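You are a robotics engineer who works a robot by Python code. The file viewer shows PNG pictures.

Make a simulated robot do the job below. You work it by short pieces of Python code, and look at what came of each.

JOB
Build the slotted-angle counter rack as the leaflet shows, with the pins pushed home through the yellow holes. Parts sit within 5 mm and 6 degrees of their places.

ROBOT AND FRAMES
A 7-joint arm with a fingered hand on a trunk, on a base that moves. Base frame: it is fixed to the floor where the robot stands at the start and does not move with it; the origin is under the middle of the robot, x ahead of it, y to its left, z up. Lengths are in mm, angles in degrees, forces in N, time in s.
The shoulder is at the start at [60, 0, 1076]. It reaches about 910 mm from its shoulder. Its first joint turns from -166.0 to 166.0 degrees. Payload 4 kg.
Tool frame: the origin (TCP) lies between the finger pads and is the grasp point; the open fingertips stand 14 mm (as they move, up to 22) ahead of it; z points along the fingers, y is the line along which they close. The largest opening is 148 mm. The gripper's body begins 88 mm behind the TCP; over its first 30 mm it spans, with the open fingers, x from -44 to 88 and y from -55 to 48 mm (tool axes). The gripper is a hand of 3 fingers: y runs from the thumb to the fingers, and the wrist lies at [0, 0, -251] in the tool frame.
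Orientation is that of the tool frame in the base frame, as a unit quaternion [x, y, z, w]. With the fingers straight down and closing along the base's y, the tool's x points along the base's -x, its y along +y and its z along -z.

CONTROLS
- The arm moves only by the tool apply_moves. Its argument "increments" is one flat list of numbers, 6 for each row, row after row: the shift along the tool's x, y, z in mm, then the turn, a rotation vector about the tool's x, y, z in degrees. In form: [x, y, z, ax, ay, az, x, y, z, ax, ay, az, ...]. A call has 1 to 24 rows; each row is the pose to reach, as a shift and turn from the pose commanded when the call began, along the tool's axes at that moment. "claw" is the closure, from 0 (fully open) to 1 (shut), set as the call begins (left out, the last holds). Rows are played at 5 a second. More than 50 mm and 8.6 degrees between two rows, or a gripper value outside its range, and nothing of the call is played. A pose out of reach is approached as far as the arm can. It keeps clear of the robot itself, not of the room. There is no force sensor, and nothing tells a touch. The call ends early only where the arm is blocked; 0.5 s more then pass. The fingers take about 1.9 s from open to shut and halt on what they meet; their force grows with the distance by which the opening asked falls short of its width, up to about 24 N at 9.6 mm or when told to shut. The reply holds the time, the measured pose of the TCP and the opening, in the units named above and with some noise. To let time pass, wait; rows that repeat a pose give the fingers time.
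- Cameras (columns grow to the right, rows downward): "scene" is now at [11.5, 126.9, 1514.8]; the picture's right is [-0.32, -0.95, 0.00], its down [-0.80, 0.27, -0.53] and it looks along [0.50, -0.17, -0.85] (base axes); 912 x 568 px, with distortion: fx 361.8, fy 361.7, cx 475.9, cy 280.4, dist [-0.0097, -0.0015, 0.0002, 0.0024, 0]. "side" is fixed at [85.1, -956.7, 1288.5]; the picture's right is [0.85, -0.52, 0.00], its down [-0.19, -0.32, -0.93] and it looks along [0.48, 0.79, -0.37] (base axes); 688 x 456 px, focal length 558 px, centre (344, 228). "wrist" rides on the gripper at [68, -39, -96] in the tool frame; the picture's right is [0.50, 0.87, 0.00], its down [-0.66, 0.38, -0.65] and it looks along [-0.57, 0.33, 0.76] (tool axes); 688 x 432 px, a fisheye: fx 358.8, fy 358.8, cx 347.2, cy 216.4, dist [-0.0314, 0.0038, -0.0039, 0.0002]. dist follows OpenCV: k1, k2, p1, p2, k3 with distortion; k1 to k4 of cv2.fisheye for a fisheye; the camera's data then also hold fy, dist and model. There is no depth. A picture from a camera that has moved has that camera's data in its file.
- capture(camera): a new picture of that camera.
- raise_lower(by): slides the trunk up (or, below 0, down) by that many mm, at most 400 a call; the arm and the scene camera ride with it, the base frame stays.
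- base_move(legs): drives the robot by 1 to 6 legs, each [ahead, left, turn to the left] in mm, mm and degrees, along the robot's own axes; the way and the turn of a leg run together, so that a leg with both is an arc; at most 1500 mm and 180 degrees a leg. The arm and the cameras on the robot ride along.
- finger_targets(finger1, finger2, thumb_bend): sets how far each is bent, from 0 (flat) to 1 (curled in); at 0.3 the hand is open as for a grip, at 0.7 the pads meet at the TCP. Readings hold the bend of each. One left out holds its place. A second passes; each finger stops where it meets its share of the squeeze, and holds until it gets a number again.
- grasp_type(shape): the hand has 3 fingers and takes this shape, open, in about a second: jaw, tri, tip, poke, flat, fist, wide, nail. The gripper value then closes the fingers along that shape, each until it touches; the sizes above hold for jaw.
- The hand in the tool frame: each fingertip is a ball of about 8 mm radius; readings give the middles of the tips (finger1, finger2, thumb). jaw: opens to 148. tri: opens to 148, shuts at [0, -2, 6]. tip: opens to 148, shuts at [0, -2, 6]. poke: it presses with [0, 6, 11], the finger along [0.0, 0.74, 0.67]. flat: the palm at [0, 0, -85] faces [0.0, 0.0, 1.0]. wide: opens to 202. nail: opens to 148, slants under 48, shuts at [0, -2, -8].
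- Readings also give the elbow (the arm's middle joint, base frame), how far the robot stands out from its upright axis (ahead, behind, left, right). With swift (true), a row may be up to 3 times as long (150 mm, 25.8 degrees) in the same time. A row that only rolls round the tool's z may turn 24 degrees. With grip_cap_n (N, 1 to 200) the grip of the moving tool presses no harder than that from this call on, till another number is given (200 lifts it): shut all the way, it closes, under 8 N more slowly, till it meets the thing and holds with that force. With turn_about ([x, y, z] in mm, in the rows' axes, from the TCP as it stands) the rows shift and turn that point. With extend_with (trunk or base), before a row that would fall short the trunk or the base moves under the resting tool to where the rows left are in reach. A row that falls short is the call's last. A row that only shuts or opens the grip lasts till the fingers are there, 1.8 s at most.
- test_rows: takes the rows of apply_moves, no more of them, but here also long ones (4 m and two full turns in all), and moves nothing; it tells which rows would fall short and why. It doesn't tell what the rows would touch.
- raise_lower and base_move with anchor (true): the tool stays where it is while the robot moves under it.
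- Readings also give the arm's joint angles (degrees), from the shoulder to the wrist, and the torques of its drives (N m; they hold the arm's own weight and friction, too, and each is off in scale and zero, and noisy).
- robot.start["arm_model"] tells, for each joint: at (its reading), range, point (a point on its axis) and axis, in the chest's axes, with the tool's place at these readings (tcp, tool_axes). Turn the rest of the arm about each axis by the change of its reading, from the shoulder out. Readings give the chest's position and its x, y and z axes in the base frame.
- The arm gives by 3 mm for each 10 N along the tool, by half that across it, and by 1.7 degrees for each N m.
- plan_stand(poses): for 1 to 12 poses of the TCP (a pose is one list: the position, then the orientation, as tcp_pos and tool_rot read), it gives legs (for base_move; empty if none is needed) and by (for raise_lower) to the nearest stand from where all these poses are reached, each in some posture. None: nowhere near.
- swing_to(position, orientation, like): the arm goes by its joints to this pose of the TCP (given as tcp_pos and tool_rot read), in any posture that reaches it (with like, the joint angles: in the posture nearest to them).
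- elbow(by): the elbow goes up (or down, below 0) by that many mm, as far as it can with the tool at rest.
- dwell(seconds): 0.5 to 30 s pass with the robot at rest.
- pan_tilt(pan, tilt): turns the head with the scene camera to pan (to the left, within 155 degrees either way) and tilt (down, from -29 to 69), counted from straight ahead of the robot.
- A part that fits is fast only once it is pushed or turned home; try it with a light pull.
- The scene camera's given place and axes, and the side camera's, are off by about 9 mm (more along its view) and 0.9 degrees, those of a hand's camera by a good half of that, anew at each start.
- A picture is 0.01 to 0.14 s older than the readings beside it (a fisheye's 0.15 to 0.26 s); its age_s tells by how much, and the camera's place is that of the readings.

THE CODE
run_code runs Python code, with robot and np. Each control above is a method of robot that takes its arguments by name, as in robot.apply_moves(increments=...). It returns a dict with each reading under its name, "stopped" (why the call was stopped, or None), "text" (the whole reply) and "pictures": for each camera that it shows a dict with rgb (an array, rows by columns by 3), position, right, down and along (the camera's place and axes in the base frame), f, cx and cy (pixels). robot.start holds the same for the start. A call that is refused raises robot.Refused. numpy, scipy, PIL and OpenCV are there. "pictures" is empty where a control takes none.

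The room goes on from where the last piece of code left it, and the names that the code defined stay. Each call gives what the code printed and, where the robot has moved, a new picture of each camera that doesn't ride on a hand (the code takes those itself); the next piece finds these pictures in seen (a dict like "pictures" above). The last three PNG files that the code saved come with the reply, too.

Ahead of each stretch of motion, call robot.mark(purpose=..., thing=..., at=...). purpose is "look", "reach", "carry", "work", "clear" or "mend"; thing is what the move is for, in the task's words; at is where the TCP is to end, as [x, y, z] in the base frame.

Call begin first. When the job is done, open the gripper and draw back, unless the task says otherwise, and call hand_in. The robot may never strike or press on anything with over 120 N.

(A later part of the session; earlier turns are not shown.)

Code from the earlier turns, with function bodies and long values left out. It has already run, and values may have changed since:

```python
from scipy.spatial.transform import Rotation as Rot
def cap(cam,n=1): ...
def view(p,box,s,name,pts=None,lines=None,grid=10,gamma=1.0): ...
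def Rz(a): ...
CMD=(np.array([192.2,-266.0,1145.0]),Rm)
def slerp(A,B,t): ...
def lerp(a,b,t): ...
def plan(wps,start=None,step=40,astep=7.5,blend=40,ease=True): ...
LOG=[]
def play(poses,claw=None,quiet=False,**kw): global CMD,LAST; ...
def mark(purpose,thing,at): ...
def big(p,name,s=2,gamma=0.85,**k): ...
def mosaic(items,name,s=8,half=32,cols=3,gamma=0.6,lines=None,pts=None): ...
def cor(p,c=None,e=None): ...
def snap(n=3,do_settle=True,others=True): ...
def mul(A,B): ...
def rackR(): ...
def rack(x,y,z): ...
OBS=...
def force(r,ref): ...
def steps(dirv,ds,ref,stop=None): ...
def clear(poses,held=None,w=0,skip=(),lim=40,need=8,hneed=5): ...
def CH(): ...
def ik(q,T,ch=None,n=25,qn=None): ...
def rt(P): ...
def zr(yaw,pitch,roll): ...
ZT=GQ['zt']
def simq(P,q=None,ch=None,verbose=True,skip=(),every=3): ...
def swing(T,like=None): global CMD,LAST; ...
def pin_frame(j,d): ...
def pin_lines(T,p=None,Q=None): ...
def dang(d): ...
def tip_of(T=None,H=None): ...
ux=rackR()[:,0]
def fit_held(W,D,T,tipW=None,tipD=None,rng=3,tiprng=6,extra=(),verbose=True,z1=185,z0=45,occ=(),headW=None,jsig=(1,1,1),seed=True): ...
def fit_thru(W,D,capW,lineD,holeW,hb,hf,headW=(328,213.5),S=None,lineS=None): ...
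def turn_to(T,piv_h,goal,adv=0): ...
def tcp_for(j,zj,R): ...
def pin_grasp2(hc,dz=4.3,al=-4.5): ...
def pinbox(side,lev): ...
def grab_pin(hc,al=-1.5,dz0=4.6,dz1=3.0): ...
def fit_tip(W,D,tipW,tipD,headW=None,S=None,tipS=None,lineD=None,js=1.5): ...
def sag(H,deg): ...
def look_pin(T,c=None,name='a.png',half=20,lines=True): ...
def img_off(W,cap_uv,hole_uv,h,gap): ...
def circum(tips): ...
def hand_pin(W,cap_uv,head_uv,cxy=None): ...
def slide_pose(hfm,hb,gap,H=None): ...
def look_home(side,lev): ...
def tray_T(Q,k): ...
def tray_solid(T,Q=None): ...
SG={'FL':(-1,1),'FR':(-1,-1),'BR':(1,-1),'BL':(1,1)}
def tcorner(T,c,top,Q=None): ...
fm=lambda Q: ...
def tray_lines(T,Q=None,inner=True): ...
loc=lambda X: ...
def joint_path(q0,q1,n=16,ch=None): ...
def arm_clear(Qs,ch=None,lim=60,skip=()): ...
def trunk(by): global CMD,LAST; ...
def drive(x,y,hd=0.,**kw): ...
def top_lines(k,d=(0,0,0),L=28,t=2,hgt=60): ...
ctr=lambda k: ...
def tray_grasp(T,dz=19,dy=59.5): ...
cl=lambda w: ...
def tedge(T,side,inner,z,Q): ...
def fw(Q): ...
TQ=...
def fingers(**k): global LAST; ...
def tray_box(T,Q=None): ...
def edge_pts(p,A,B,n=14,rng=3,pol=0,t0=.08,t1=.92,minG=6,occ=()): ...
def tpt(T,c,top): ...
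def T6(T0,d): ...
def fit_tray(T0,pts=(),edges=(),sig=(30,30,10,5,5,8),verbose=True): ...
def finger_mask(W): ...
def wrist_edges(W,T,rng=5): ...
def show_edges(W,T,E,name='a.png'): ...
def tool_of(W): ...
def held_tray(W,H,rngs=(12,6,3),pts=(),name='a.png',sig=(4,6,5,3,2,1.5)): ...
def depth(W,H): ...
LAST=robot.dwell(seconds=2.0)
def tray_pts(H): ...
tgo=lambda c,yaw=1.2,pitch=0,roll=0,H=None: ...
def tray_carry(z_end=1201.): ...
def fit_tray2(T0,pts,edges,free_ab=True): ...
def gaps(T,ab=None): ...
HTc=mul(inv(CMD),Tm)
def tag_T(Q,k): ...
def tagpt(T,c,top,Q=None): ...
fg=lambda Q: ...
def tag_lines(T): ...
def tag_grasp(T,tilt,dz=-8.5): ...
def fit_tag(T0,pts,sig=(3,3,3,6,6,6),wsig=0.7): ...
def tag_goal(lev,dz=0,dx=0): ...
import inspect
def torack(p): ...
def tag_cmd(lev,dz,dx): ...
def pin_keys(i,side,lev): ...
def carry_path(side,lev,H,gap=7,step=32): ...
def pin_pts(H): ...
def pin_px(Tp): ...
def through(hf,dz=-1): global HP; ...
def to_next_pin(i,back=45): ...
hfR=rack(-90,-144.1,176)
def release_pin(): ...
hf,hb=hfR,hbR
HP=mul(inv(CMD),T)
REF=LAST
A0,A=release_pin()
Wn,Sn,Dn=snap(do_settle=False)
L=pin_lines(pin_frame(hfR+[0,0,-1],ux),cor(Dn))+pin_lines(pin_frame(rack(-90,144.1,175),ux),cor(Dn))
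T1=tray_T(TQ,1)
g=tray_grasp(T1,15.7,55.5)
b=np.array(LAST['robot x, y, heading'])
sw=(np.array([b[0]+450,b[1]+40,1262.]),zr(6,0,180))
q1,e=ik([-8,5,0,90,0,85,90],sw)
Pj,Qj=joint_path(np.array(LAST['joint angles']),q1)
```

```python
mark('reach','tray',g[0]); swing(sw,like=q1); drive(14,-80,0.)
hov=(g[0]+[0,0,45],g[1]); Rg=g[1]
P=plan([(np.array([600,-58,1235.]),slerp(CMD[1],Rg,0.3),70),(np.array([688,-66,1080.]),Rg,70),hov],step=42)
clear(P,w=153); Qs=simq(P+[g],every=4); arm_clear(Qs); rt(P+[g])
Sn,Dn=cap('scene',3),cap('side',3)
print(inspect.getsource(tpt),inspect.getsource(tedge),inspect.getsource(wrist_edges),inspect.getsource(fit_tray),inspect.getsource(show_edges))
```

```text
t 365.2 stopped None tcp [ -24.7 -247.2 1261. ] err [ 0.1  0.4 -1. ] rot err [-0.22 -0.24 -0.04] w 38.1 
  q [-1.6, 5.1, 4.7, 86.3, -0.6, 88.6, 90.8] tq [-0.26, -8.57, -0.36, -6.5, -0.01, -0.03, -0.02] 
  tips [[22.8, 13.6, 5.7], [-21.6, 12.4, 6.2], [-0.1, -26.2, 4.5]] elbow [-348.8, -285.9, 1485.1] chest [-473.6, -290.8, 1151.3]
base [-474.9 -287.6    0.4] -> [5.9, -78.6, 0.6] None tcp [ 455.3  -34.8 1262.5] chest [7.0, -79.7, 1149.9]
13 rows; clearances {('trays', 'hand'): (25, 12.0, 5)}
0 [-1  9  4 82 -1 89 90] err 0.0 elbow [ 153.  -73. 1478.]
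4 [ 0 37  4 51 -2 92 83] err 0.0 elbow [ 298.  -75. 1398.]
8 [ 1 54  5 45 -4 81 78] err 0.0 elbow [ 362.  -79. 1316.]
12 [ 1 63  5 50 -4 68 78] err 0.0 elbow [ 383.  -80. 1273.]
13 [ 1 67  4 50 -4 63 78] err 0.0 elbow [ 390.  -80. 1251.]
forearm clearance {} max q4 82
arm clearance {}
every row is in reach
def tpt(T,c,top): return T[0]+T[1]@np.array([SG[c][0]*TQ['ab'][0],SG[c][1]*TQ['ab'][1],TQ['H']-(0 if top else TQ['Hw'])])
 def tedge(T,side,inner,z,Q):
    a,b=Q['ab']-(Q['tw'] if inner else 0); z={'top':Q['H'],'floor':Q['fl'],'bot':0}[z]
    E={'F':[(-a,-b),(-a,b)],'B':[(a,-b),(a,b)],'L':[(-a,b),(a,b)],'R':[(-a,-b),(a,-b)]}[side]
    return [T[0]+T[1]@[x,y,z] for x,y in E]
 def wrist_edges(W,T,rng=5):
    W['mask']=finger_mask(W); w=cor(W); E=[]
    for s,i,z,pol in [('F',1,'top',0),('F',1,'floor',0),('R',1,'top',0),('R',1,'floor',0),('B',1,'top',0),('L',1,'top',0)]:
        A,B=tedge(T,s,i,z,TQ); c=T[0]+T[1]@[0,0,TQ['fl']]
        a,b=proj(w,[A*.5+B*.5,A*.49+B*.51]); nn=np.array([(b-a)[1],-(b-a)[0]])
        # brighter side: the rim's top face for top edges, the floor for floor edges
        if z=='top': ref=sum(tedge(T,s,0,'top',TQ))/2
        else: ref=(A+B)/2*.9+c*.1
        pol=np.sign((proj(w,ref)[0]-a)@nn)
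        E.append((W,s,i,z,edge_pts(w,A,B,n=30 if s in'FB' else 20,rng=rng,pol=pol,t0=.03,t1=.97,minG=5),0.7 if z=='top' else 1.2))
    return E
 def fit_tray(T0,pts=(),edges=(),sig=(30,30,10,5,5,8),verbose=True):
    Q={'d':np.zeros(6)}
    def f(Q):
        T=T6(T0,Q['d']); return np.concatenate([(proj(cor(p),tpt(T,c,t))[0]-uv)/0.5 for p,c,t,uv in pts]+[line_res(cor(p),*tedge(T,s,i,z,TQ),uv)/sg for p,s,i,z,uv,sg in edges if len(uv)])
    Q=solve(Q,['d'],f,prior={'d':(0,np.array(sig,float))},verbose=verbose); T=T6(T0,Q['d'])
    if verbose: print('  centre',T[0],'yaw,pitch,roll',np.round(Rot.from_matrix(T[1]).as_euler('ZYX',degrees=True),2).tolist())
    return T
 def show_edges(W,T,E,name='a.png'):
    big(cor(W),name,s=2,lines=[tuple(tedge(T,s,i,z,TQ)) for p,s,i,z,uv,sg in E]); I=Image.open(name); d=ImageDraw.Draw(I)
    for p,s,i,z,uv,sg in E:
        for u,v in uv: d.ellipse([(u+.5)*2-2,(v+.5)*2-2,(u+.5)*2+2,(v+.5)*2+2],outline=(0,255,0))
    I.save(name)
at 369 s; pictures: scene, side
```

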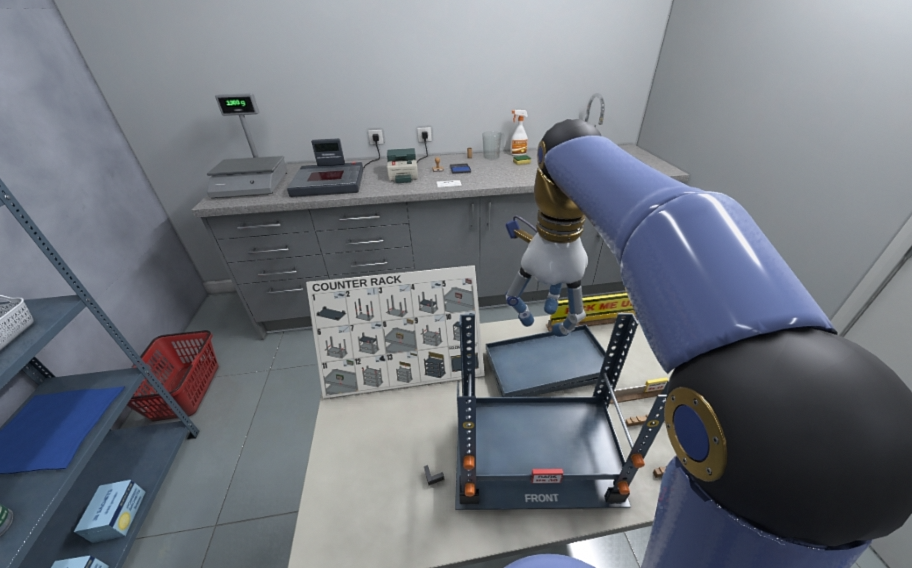

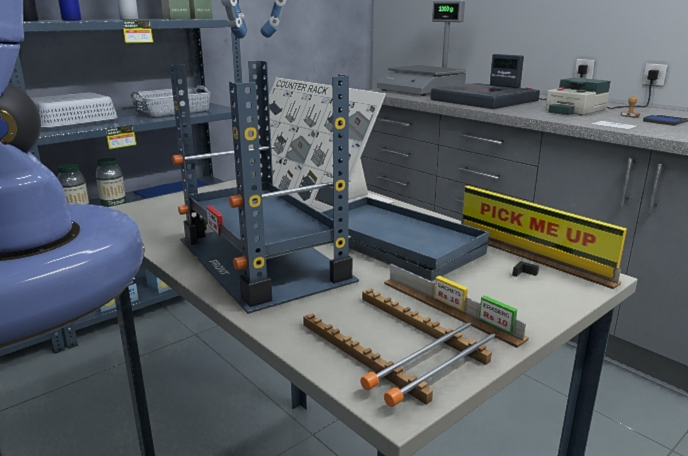

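```python
Wtop,Stop,Dtop=snap(do_settle=False)
L=sum([top_lines(k) for k in('FL','FR','BL','BR')],[])
mosaic([(cor(p),rack(SG[k][0]*80,SG[k][1]*150,346)) for p in(Wtop,) for k in('FL','FR','BL','BR')]+[(cor(Stop),rack(SG[k][0]*80,SG[k][1]*150,346)) for k in('FL','FR','BL','BR')],'b.png',s=5,half=32,cols=4,lines=L)
r=play(P,claw=cl(153))
Wn,Sn,Dn=snap()
T1=tray_T(TQ,1); T=T1
for k,rg in enumerate((8,4,3)): E=wrist_edges(Wn,T,rg); T=fit_tray(T,(),E,sig=(4,4,0.5,0.3,0.3,2),verbose=k==2)
show_edges(Wn,T,E,'a.png'); print(T[0]-T1[0])
tl=lambda T:[tuple(tedge(T,s,0,'top',TQ)) for s in 'FBLR']
view(cor(Dn),(320,180,500,290),6,'c.png',lines=tl(T),gamma=0.7)
```

```text
snap: cam-cmd [-0.67  0.12 -0.48] read-cmd [0. 0. 0.] rot [0.07, 0.12, 0.11]
t 372.4 stopped None tcp [692.8 -66.1 932.3] err [-2.58  0.9  -0.19] rot err [-0.1  -0.13  0.02] w 150.5 
  q [0.4, 61.9, 2.2, 51.5, -2.1, 66.5, 76.9] tq [-0.42, -20.66, -0.14, -6.22, -0.01, -0.06, -0.04] 
  tips [[73.0, 42.1, 4.5], [-73.3, 41.8, 6.1], [-0.4, -84.9, 5.2]] elbow [382.7, -76.2, 1279.4] chest [7.2, -79.8, 1149.9]
snap: cam-cmd [-1.58 -0.24 -0.66] read-cmd [-2.58  0.9  -0.09] rot [-0.15, -0.12, 0.16]
n 59 rms 0.90
   d [0.05, -0.1, 0.15, 0.08, -0.08, -0.03] +- [0.12, 0.23, 0.21, 0.13, 0.16, 0.1]
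  centre [ 709.1  -123.86  873.23] yaw,pitch,roll [15.06, -0.17, 0.5]
[-0.78 -3.29  1.45]
at 373 s; pictures: scene, side, b.png, a.png, c.png
```

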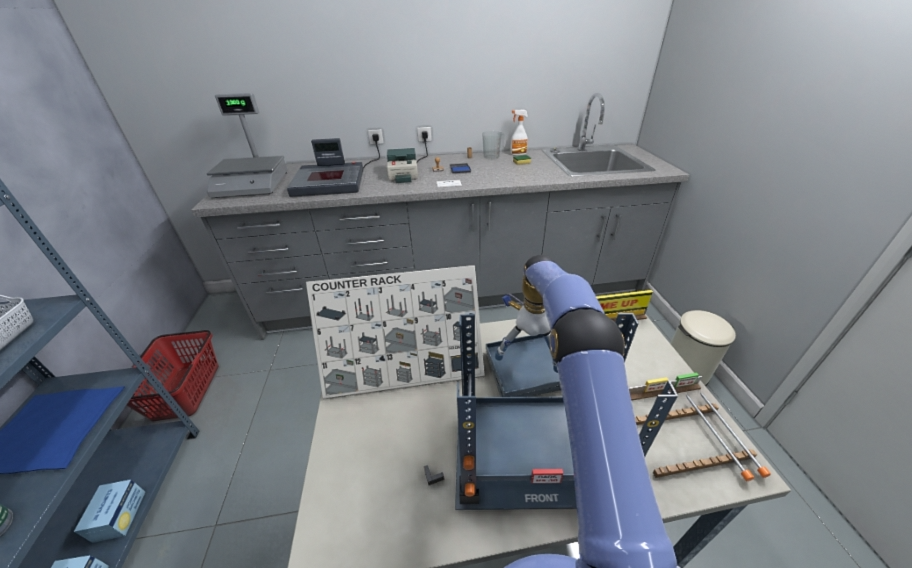

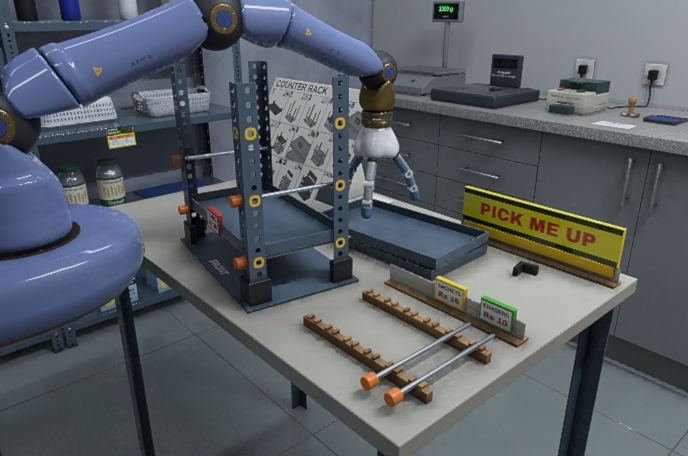

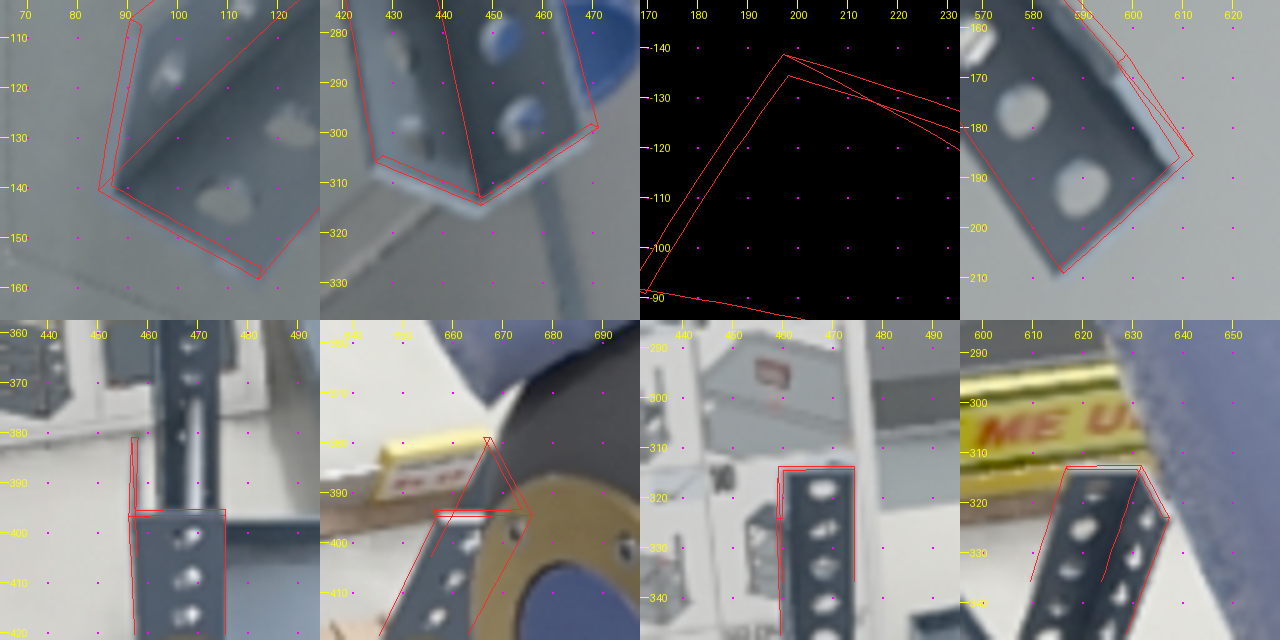

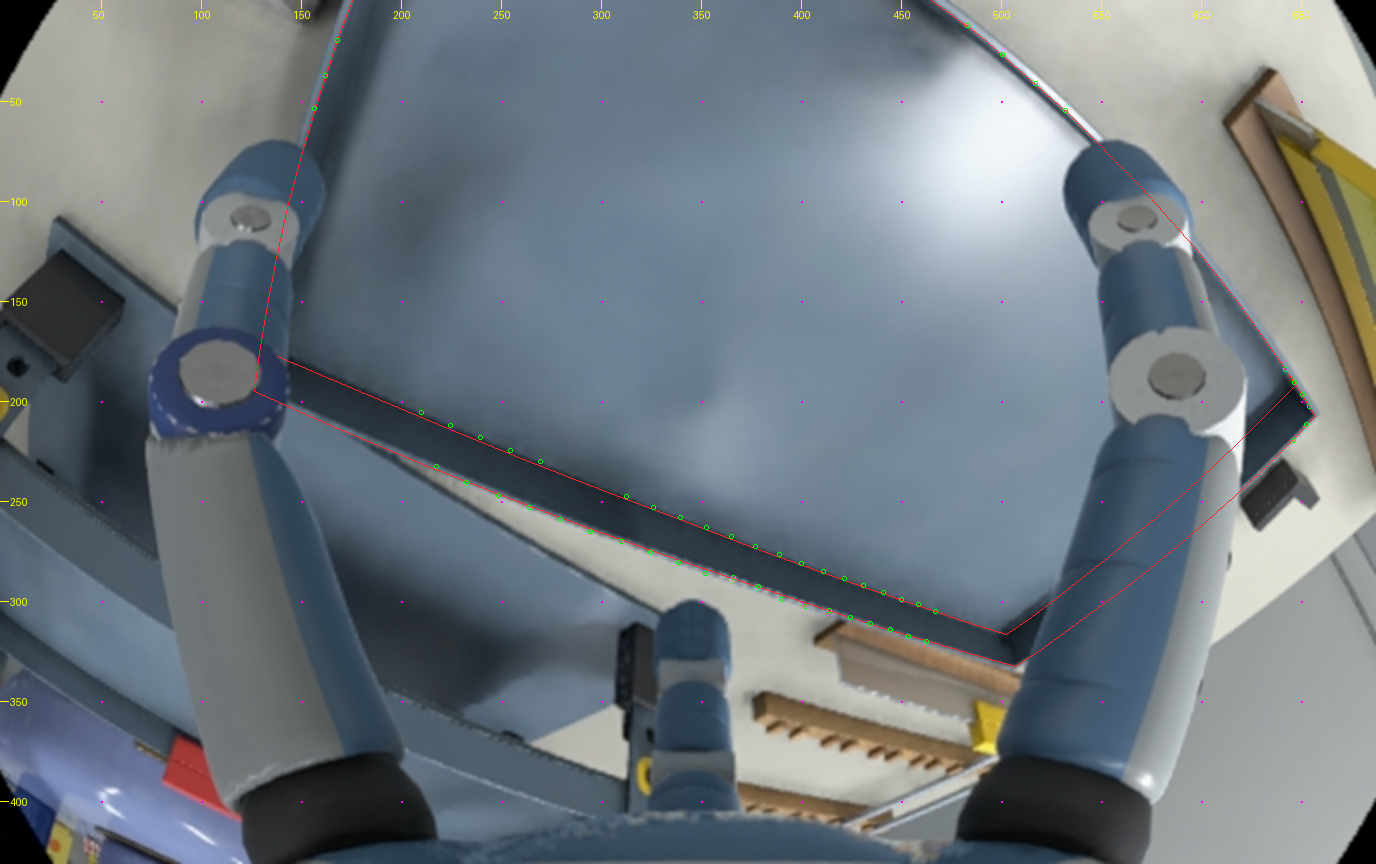

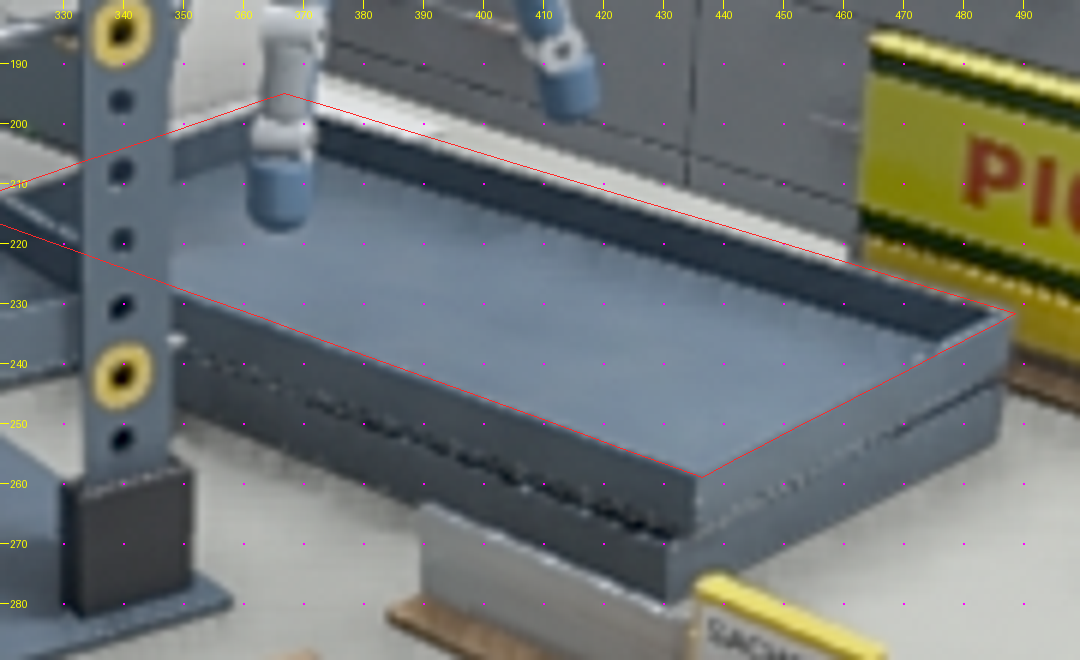

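```python
view(cor(Dtop),(310,180,500,290),6,'c.png',lines=tl(T1),gamma=0.7)
view(cor(Stop),(475,310,625,410),8,'b.png',lines=tl(T1),gamma=0.7)
big(cor(Wn),'a.png',2,lines=tl(T1))
```

```text
at 373 s; pictures: c.png, b.png, a.png
```

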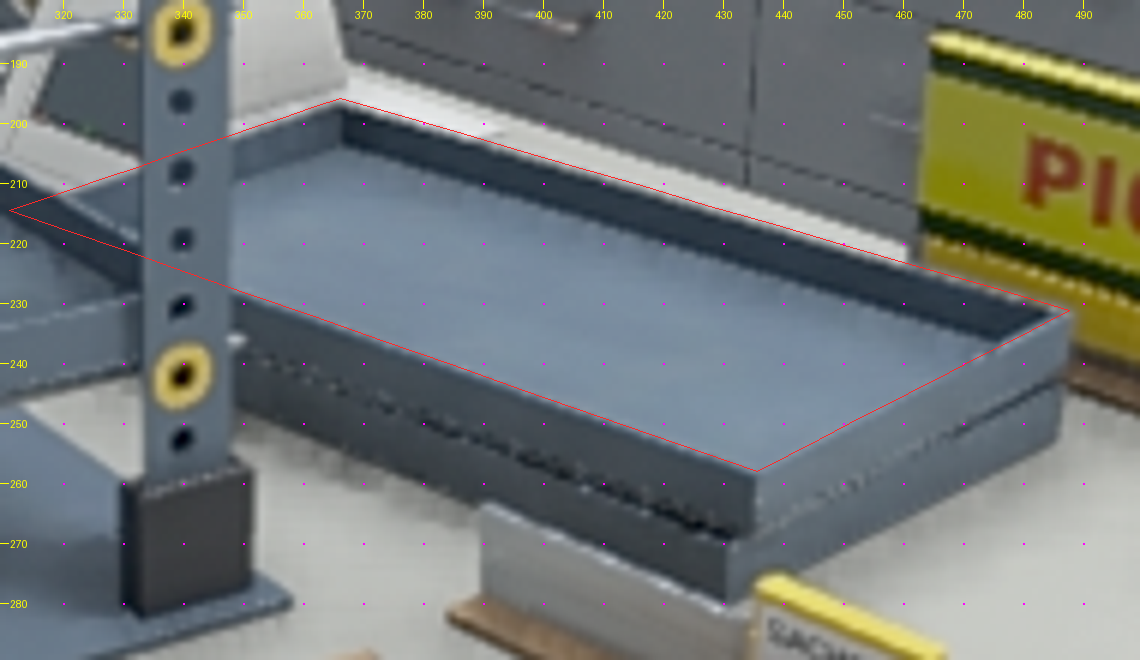

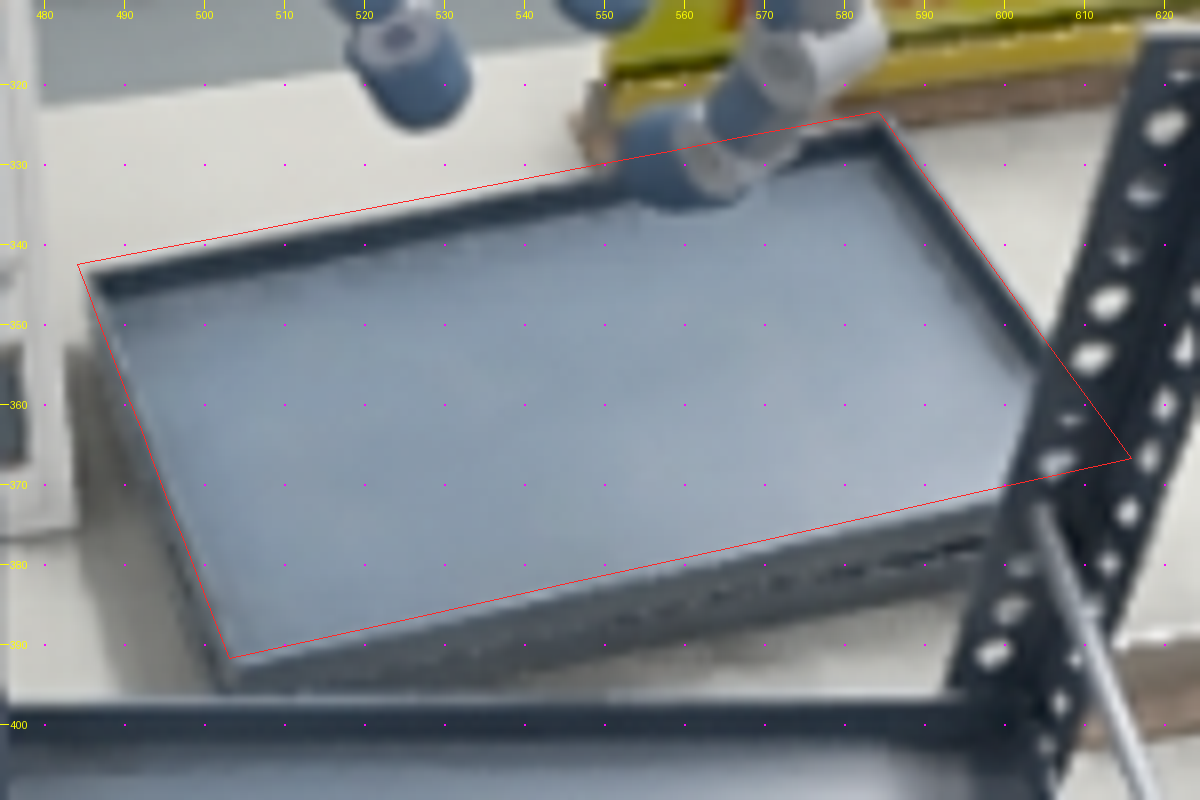

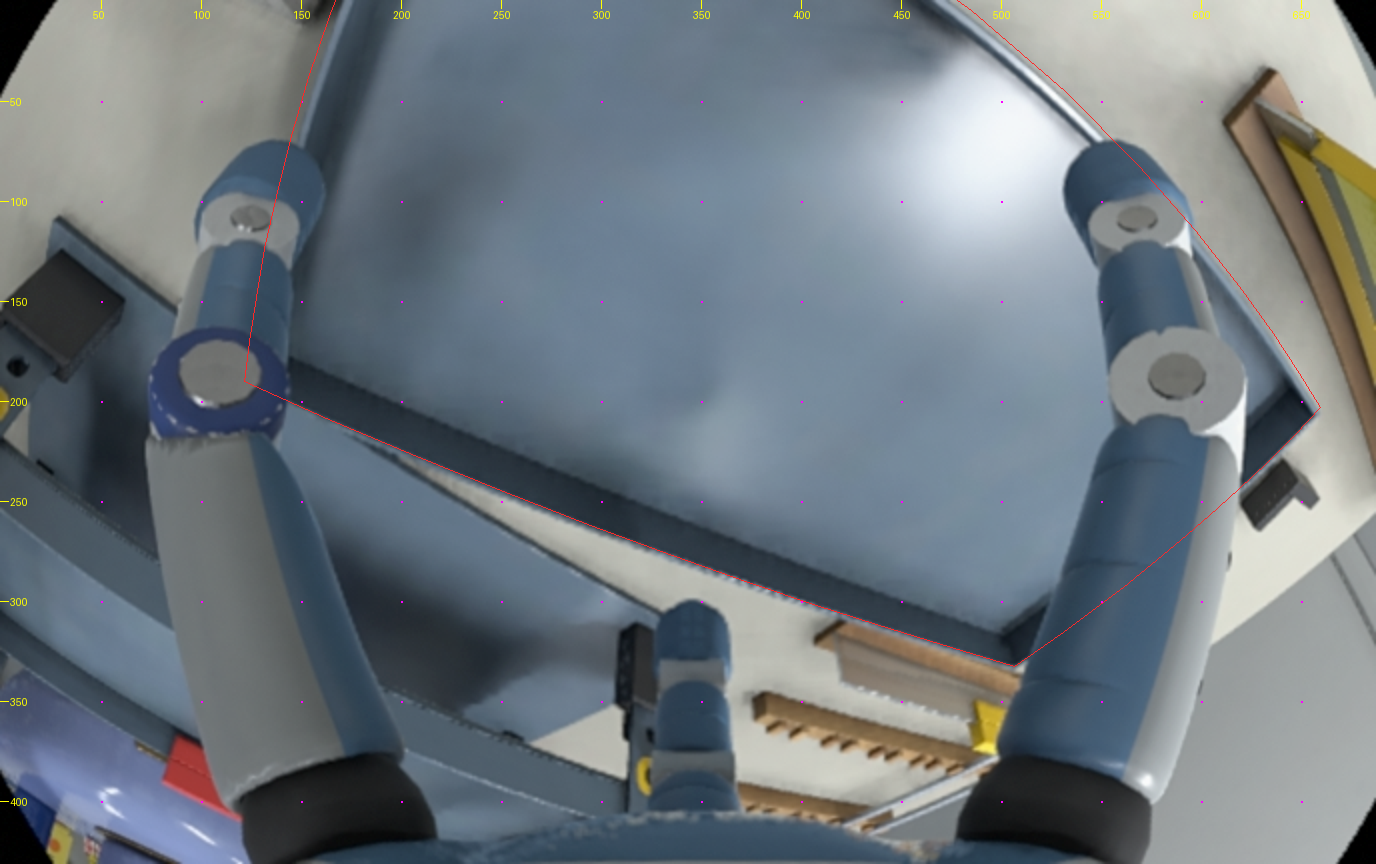

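```python
T1=(np.array([709.0,-121.6,T1[0][2]]),Rz(15.1)); g=tray_grasp(T1,15.8,55.5); g=(g[0]+[1.0,0,0],g[1])
mark('reach','tray',g[0]); r=play(plan([(g[0]+[0,0,4],g[1])],step=18),quiet=True); REF=LAST; print(np.array(r['tcp_pos'])-CMD[0],r['fingertips'])
r=play([g],quiet=True); F=force(r,REF); print(np.array(r['tcp_pos'])-CMD[0],F,r['fingertips'])
assert F[2]<12
r=play([(g[0]-[0,0,2.2],g[1])]*3,claw=cl(176)); print(force(r,REF))
Wn,Sn,Dn=snap(do_settle=False); big(Wn,'a.png',2)
```

```text
[3.06 3.32 5.51] [[77.7, 44.8, 2.2], [-73.3, 41.8, 6.1], [-0.4, -84.9, 5.2]]
[3.76 2.12 9.01] [ 1.55 -0.04  5.28] [[77.1, 44.7, 2.8], [-73.3, 41.8, 6.1], [-0.4, -84.9, 5.2]]
t 376.7 stopped None tcp [695.7 -67.3 885.2] err [ 0.16  0.72 -0.19] rot err [-0.1  -0.13  0.19] w 174.4 
  q [0.3, 66.7, 1.9, 50.6, -2.0, 62.7, 76.7] tq [-0.2, -20.74, -0.18, -6.29, 0.06, -0.06, 0.02] 
  tips [[83.2, 48.2, -2.9], [-82.7, 47.4, -2.6], [0.8, -94.8, -2.5]] elbow [388.9, -76.5, 1253.3] chest [7.9, -79.3, 1150.7]
[ -0.59  -0.35 -12.7 ]
snap: cam-cmd [ 0.46  1.79 -0.52] read-cmd [ 0.16  0.72 -0.19] rot [-0.04, -0.08, 0.18]
at 377 s; pictures: scene, side, a.png
```

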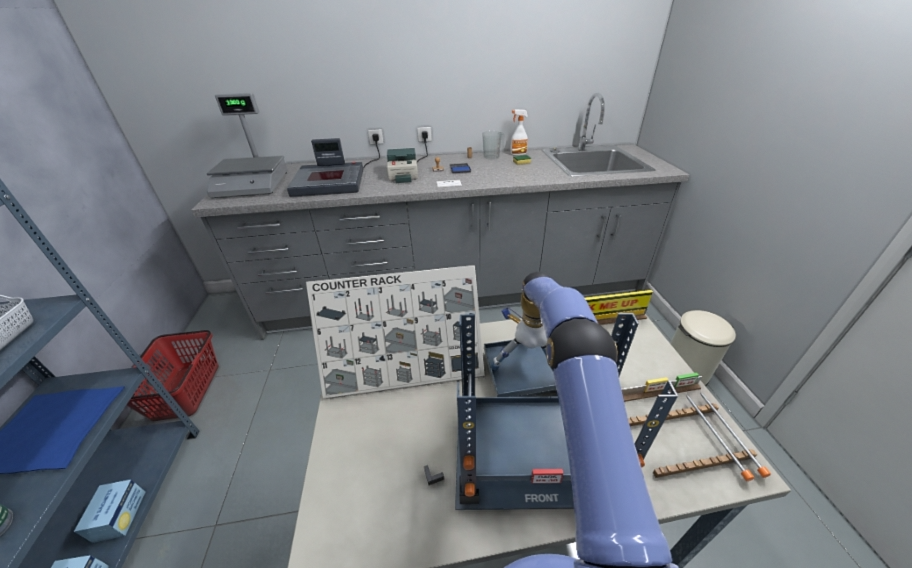

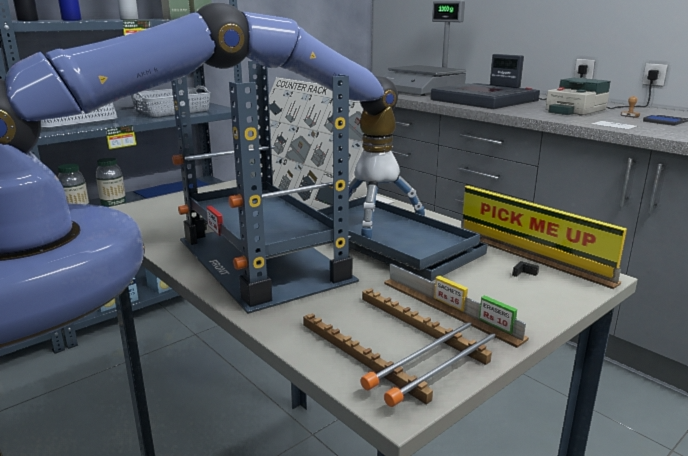

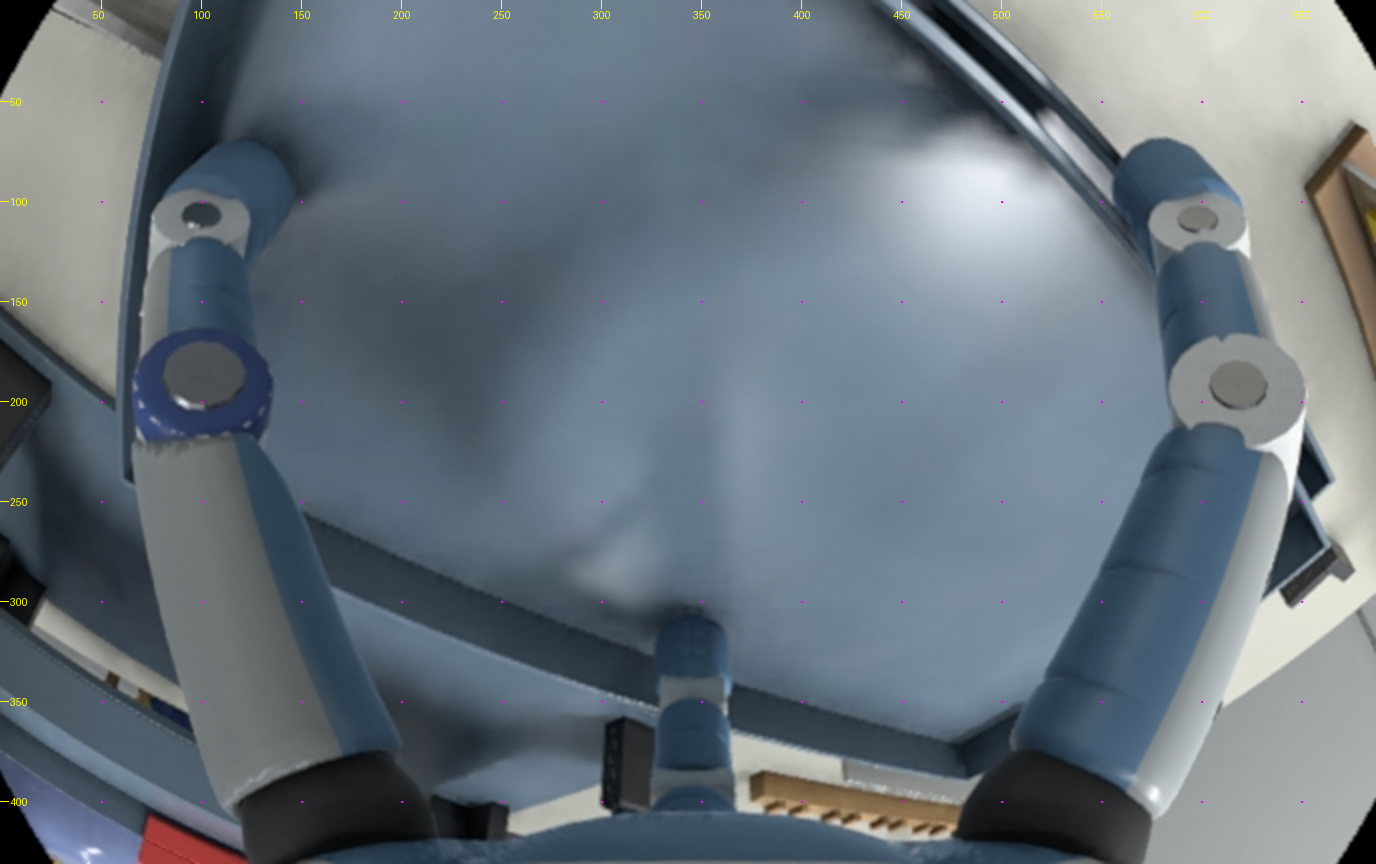

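```python
T0l=tray_T(TQ,0)
view(cor(Dn),(300,170,500,300),6,'c.png',lines=tl(T0l),gamma=0.7)
view(cor(Sn),(470,310,625,410),8,'b.png',lines=tl(T0l),gamma=0.7)
view(cor(Wn),(420,0,688,320),3.5,'a.png',lines=tl(T0l),gamma=0.7)
print(force(LAST,LOG[-4][1]), [ (l[1]['clock'],force(l[1],LOG[-4][1])) for l in LOG[-3:]])
```

```text
[-0.   -0.07 -0.15] [(374.2, array([ 0.08,  0.36, 12.7 ])), (374.9, array([ 1.41,  0.34, 18.08])), (376.7, array([-0.  , -0.07, -0.15]))]
at 377 s; pictures: c.png, b.png, a.png
```

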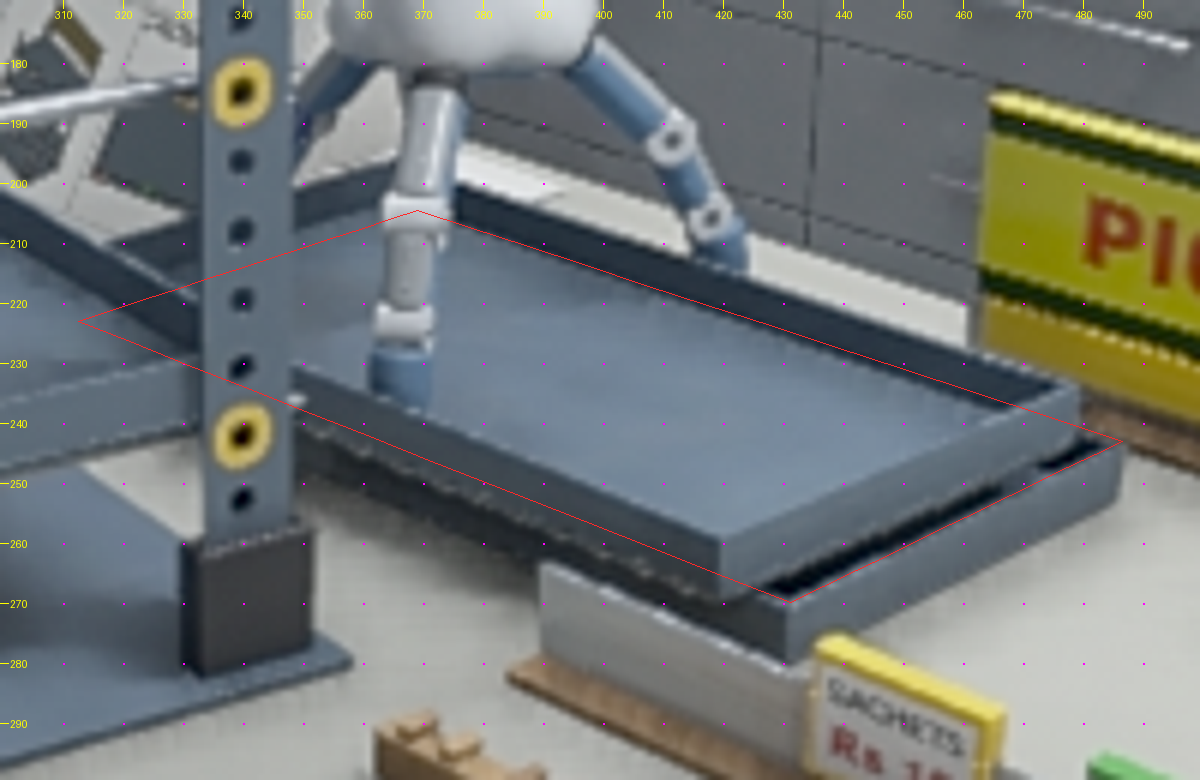

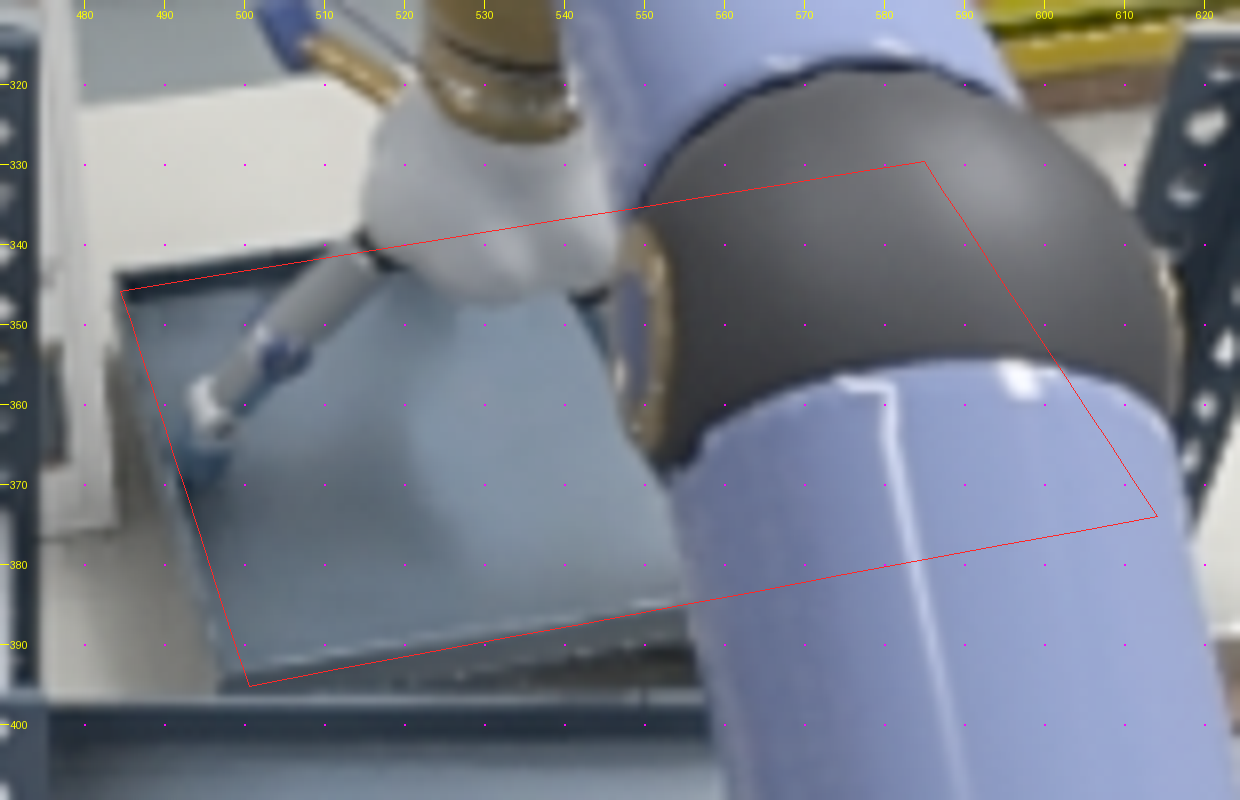

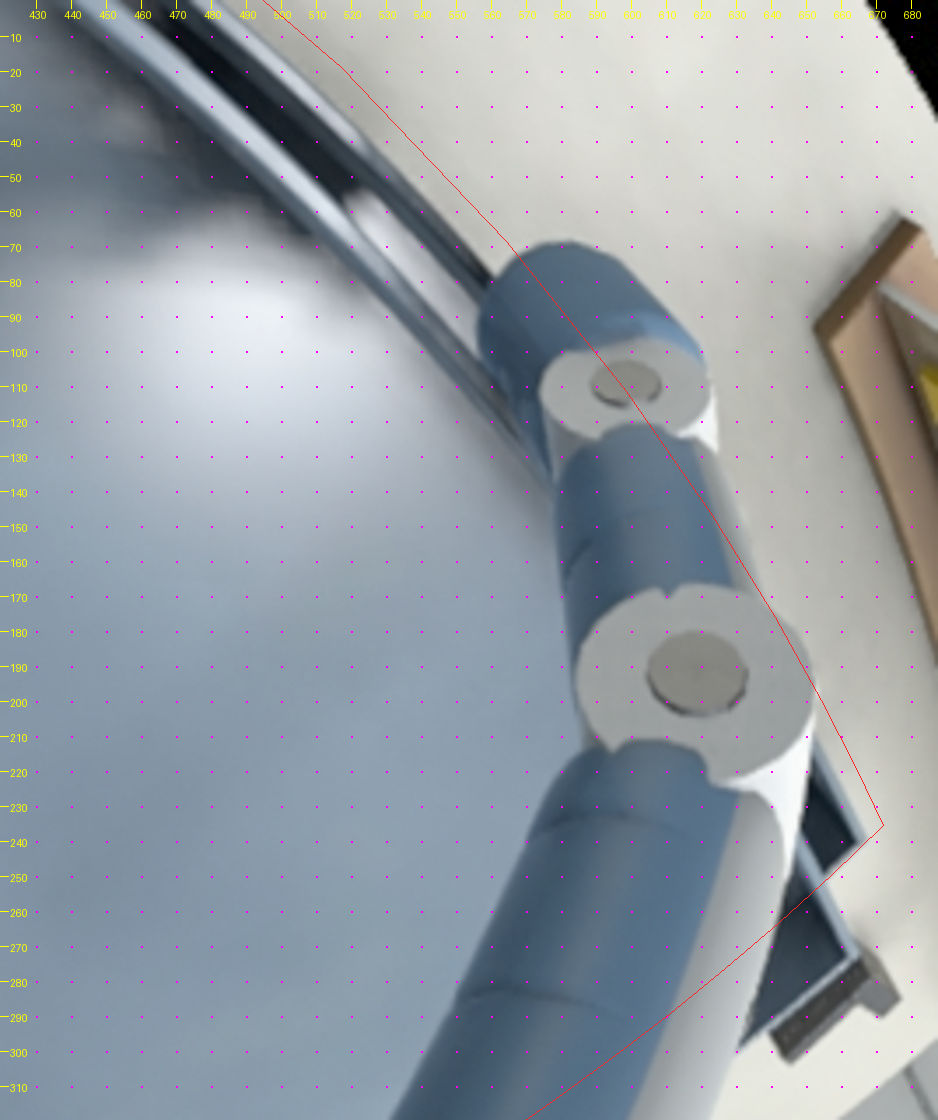

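```python
PT1=[(Dn,'FR',1,(419.7,259.2)),(Dn,'BR',1,(479.2,233.3)),(Sn,'BL',1,(483.5,343)),(Sn,'FL',1,(497.3,393.8))]
Tn=fit_tray(T1,PT1,(),sig=(20,20,0.3,0.2,0.2,8))
T=Tn
for k,rg in enumerate((8,4,3)): E=wrist_edges(Wn,T,rg); T=fit_tray(Tn,PT1,E,sig=(5,5,0.5,0.3,0.3,3),verbose=k==2)
show_edges(Wn,T,E,'a.png'); Tn2=T
view(cor(Dn),(300,170,500,300),6,'c.png',lines=tl(T),gamma=0.7)
# finger tips against this fit
tips=np.array(LAST['fingertips'])@CMD[1].T+np.array(LAST['tcp_pos']); print((tips-T[0])@T[1])
```

```text
n 14 rms 0.47
   d [-11.58, 10.67, 0.1, -0.1, -0.05, -3.95] +- [0.87, 0.78, 0.29, 0.17, 0.18, 0.27]
  centre [ 695.04 -114.32  871.88] yaw,pitch,roll [11.15, -0.05, -0.1]
n 46 rms 0.55
   d [-0.75, -0.17, 0.46, 0.03, -0.13, -0.16] +- [0.12, 0.29, 0.27, 0.11, 0.19, 0.13]
  centre [ 694.34 -114.63  872.34] yaw,pitch,roll [10.99, -0.18, -0.07]
[[ 96.85   4.07  15.46]
 [-68.68  -7.02  15.67]
 [  4.41 140.8   15.52]]
at 377 s; pictures: a.png, c.png
```

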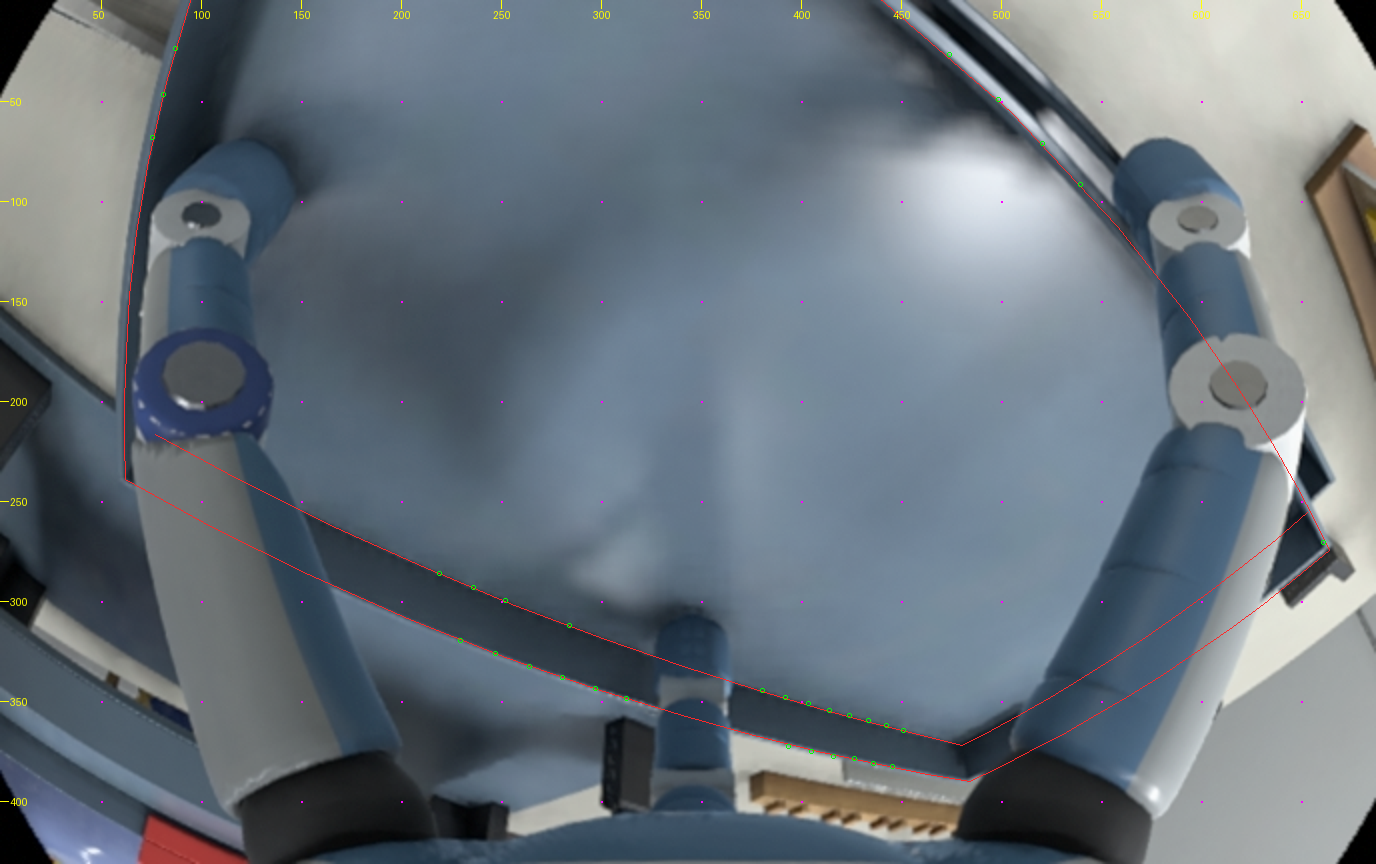

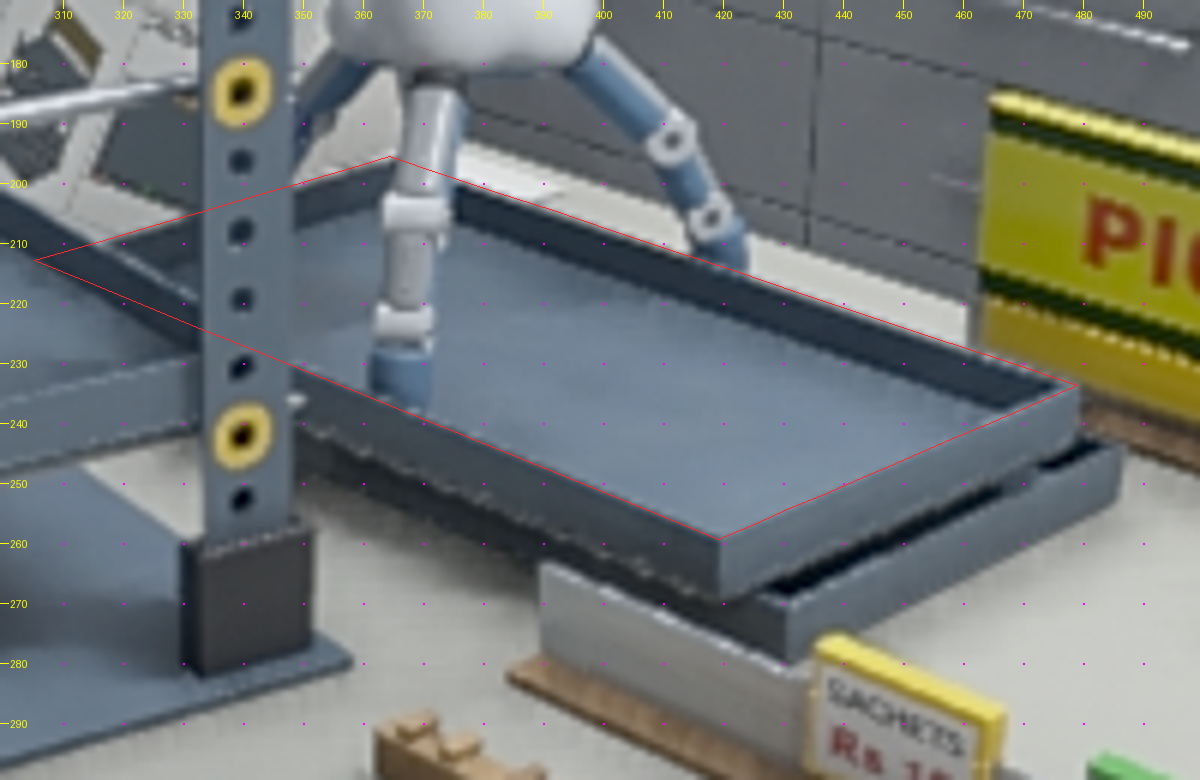

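```python
T1=(np.array([694.4,-114.6,ZT+TQ['H']]),Rz(11.0)); g=tray_grasp(T1,16.2,55.5)
mark('mend','tray',g[0])
play(plan([(CMD[0]+[0,0,30],CMD[1])],step=20,ease=False),quiet=True)
r=play([lerp(CMD,(g[0]+[0,0,30],g[1]),0.5),(g[0]+[0,0,30],g[1]),(g[0]+[0,0,26],g[1])],claw=cl(140)); REF=LAST
Wn,Sn,Dn=snap(); T=T1
for k,rg in enumerate((6,4,3)): E=wrist_edges(Wn,T,rg); T=fit_tray(T1,(),E,sig=(4,4,0.5,0.3,0.3,2),verbose=k==2)
show_edges(Wn,T,E,'a.png'); tw=tool_of(Wn); tips=np.array(LAST['fingertips'])@tw[1].T+tw[0]; print((tips-T[0])@T[1])
```

```text
t 378.8 stopped None tcp [683.1 -60.1 913.4] err [-0.71  0.02 -0.59] rot err [-0.1  -0.13  0.02] w 142.4 
  q [0.3, 61.0, 3.2, 56.8, -3.2, 62.2, 82.3] tq [-0.26, -19.6, -0.03, -6.71, 0.03, 0.08, -0.08] 
  tips [[66.1, 37.6, 6.4], [-66.3, 38.3, 6.2], [-0.2, -81.2, 5.2]] elbow [378.3, -74.8, 1283.6] chest [8.3, -80.0, 1151.0]
snap: cam-cmd [-1.24  0.28  0.08] read-cmd [-0.61  0.02 -0.59] rot [-0.13, -0.05, 0.04]
n 63 rms 0.85
   d [1.06, -0.03, 0.55, -0.11, 0.31, -0.12] +- [0.08, 0.23, 0.17, 0.13, 0.15, 0.09]
  centre [ 695.45 -114.43  872.33] yaw,pitch,roll [10.88, 0.31, -0.11]
[[ 64.69  18.09  36.1 ]
 [-68.2   17.24  35.33]
 [ -2.31 132.91  35.44]]
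at 379 s; pictures: scene, side, a.png
```

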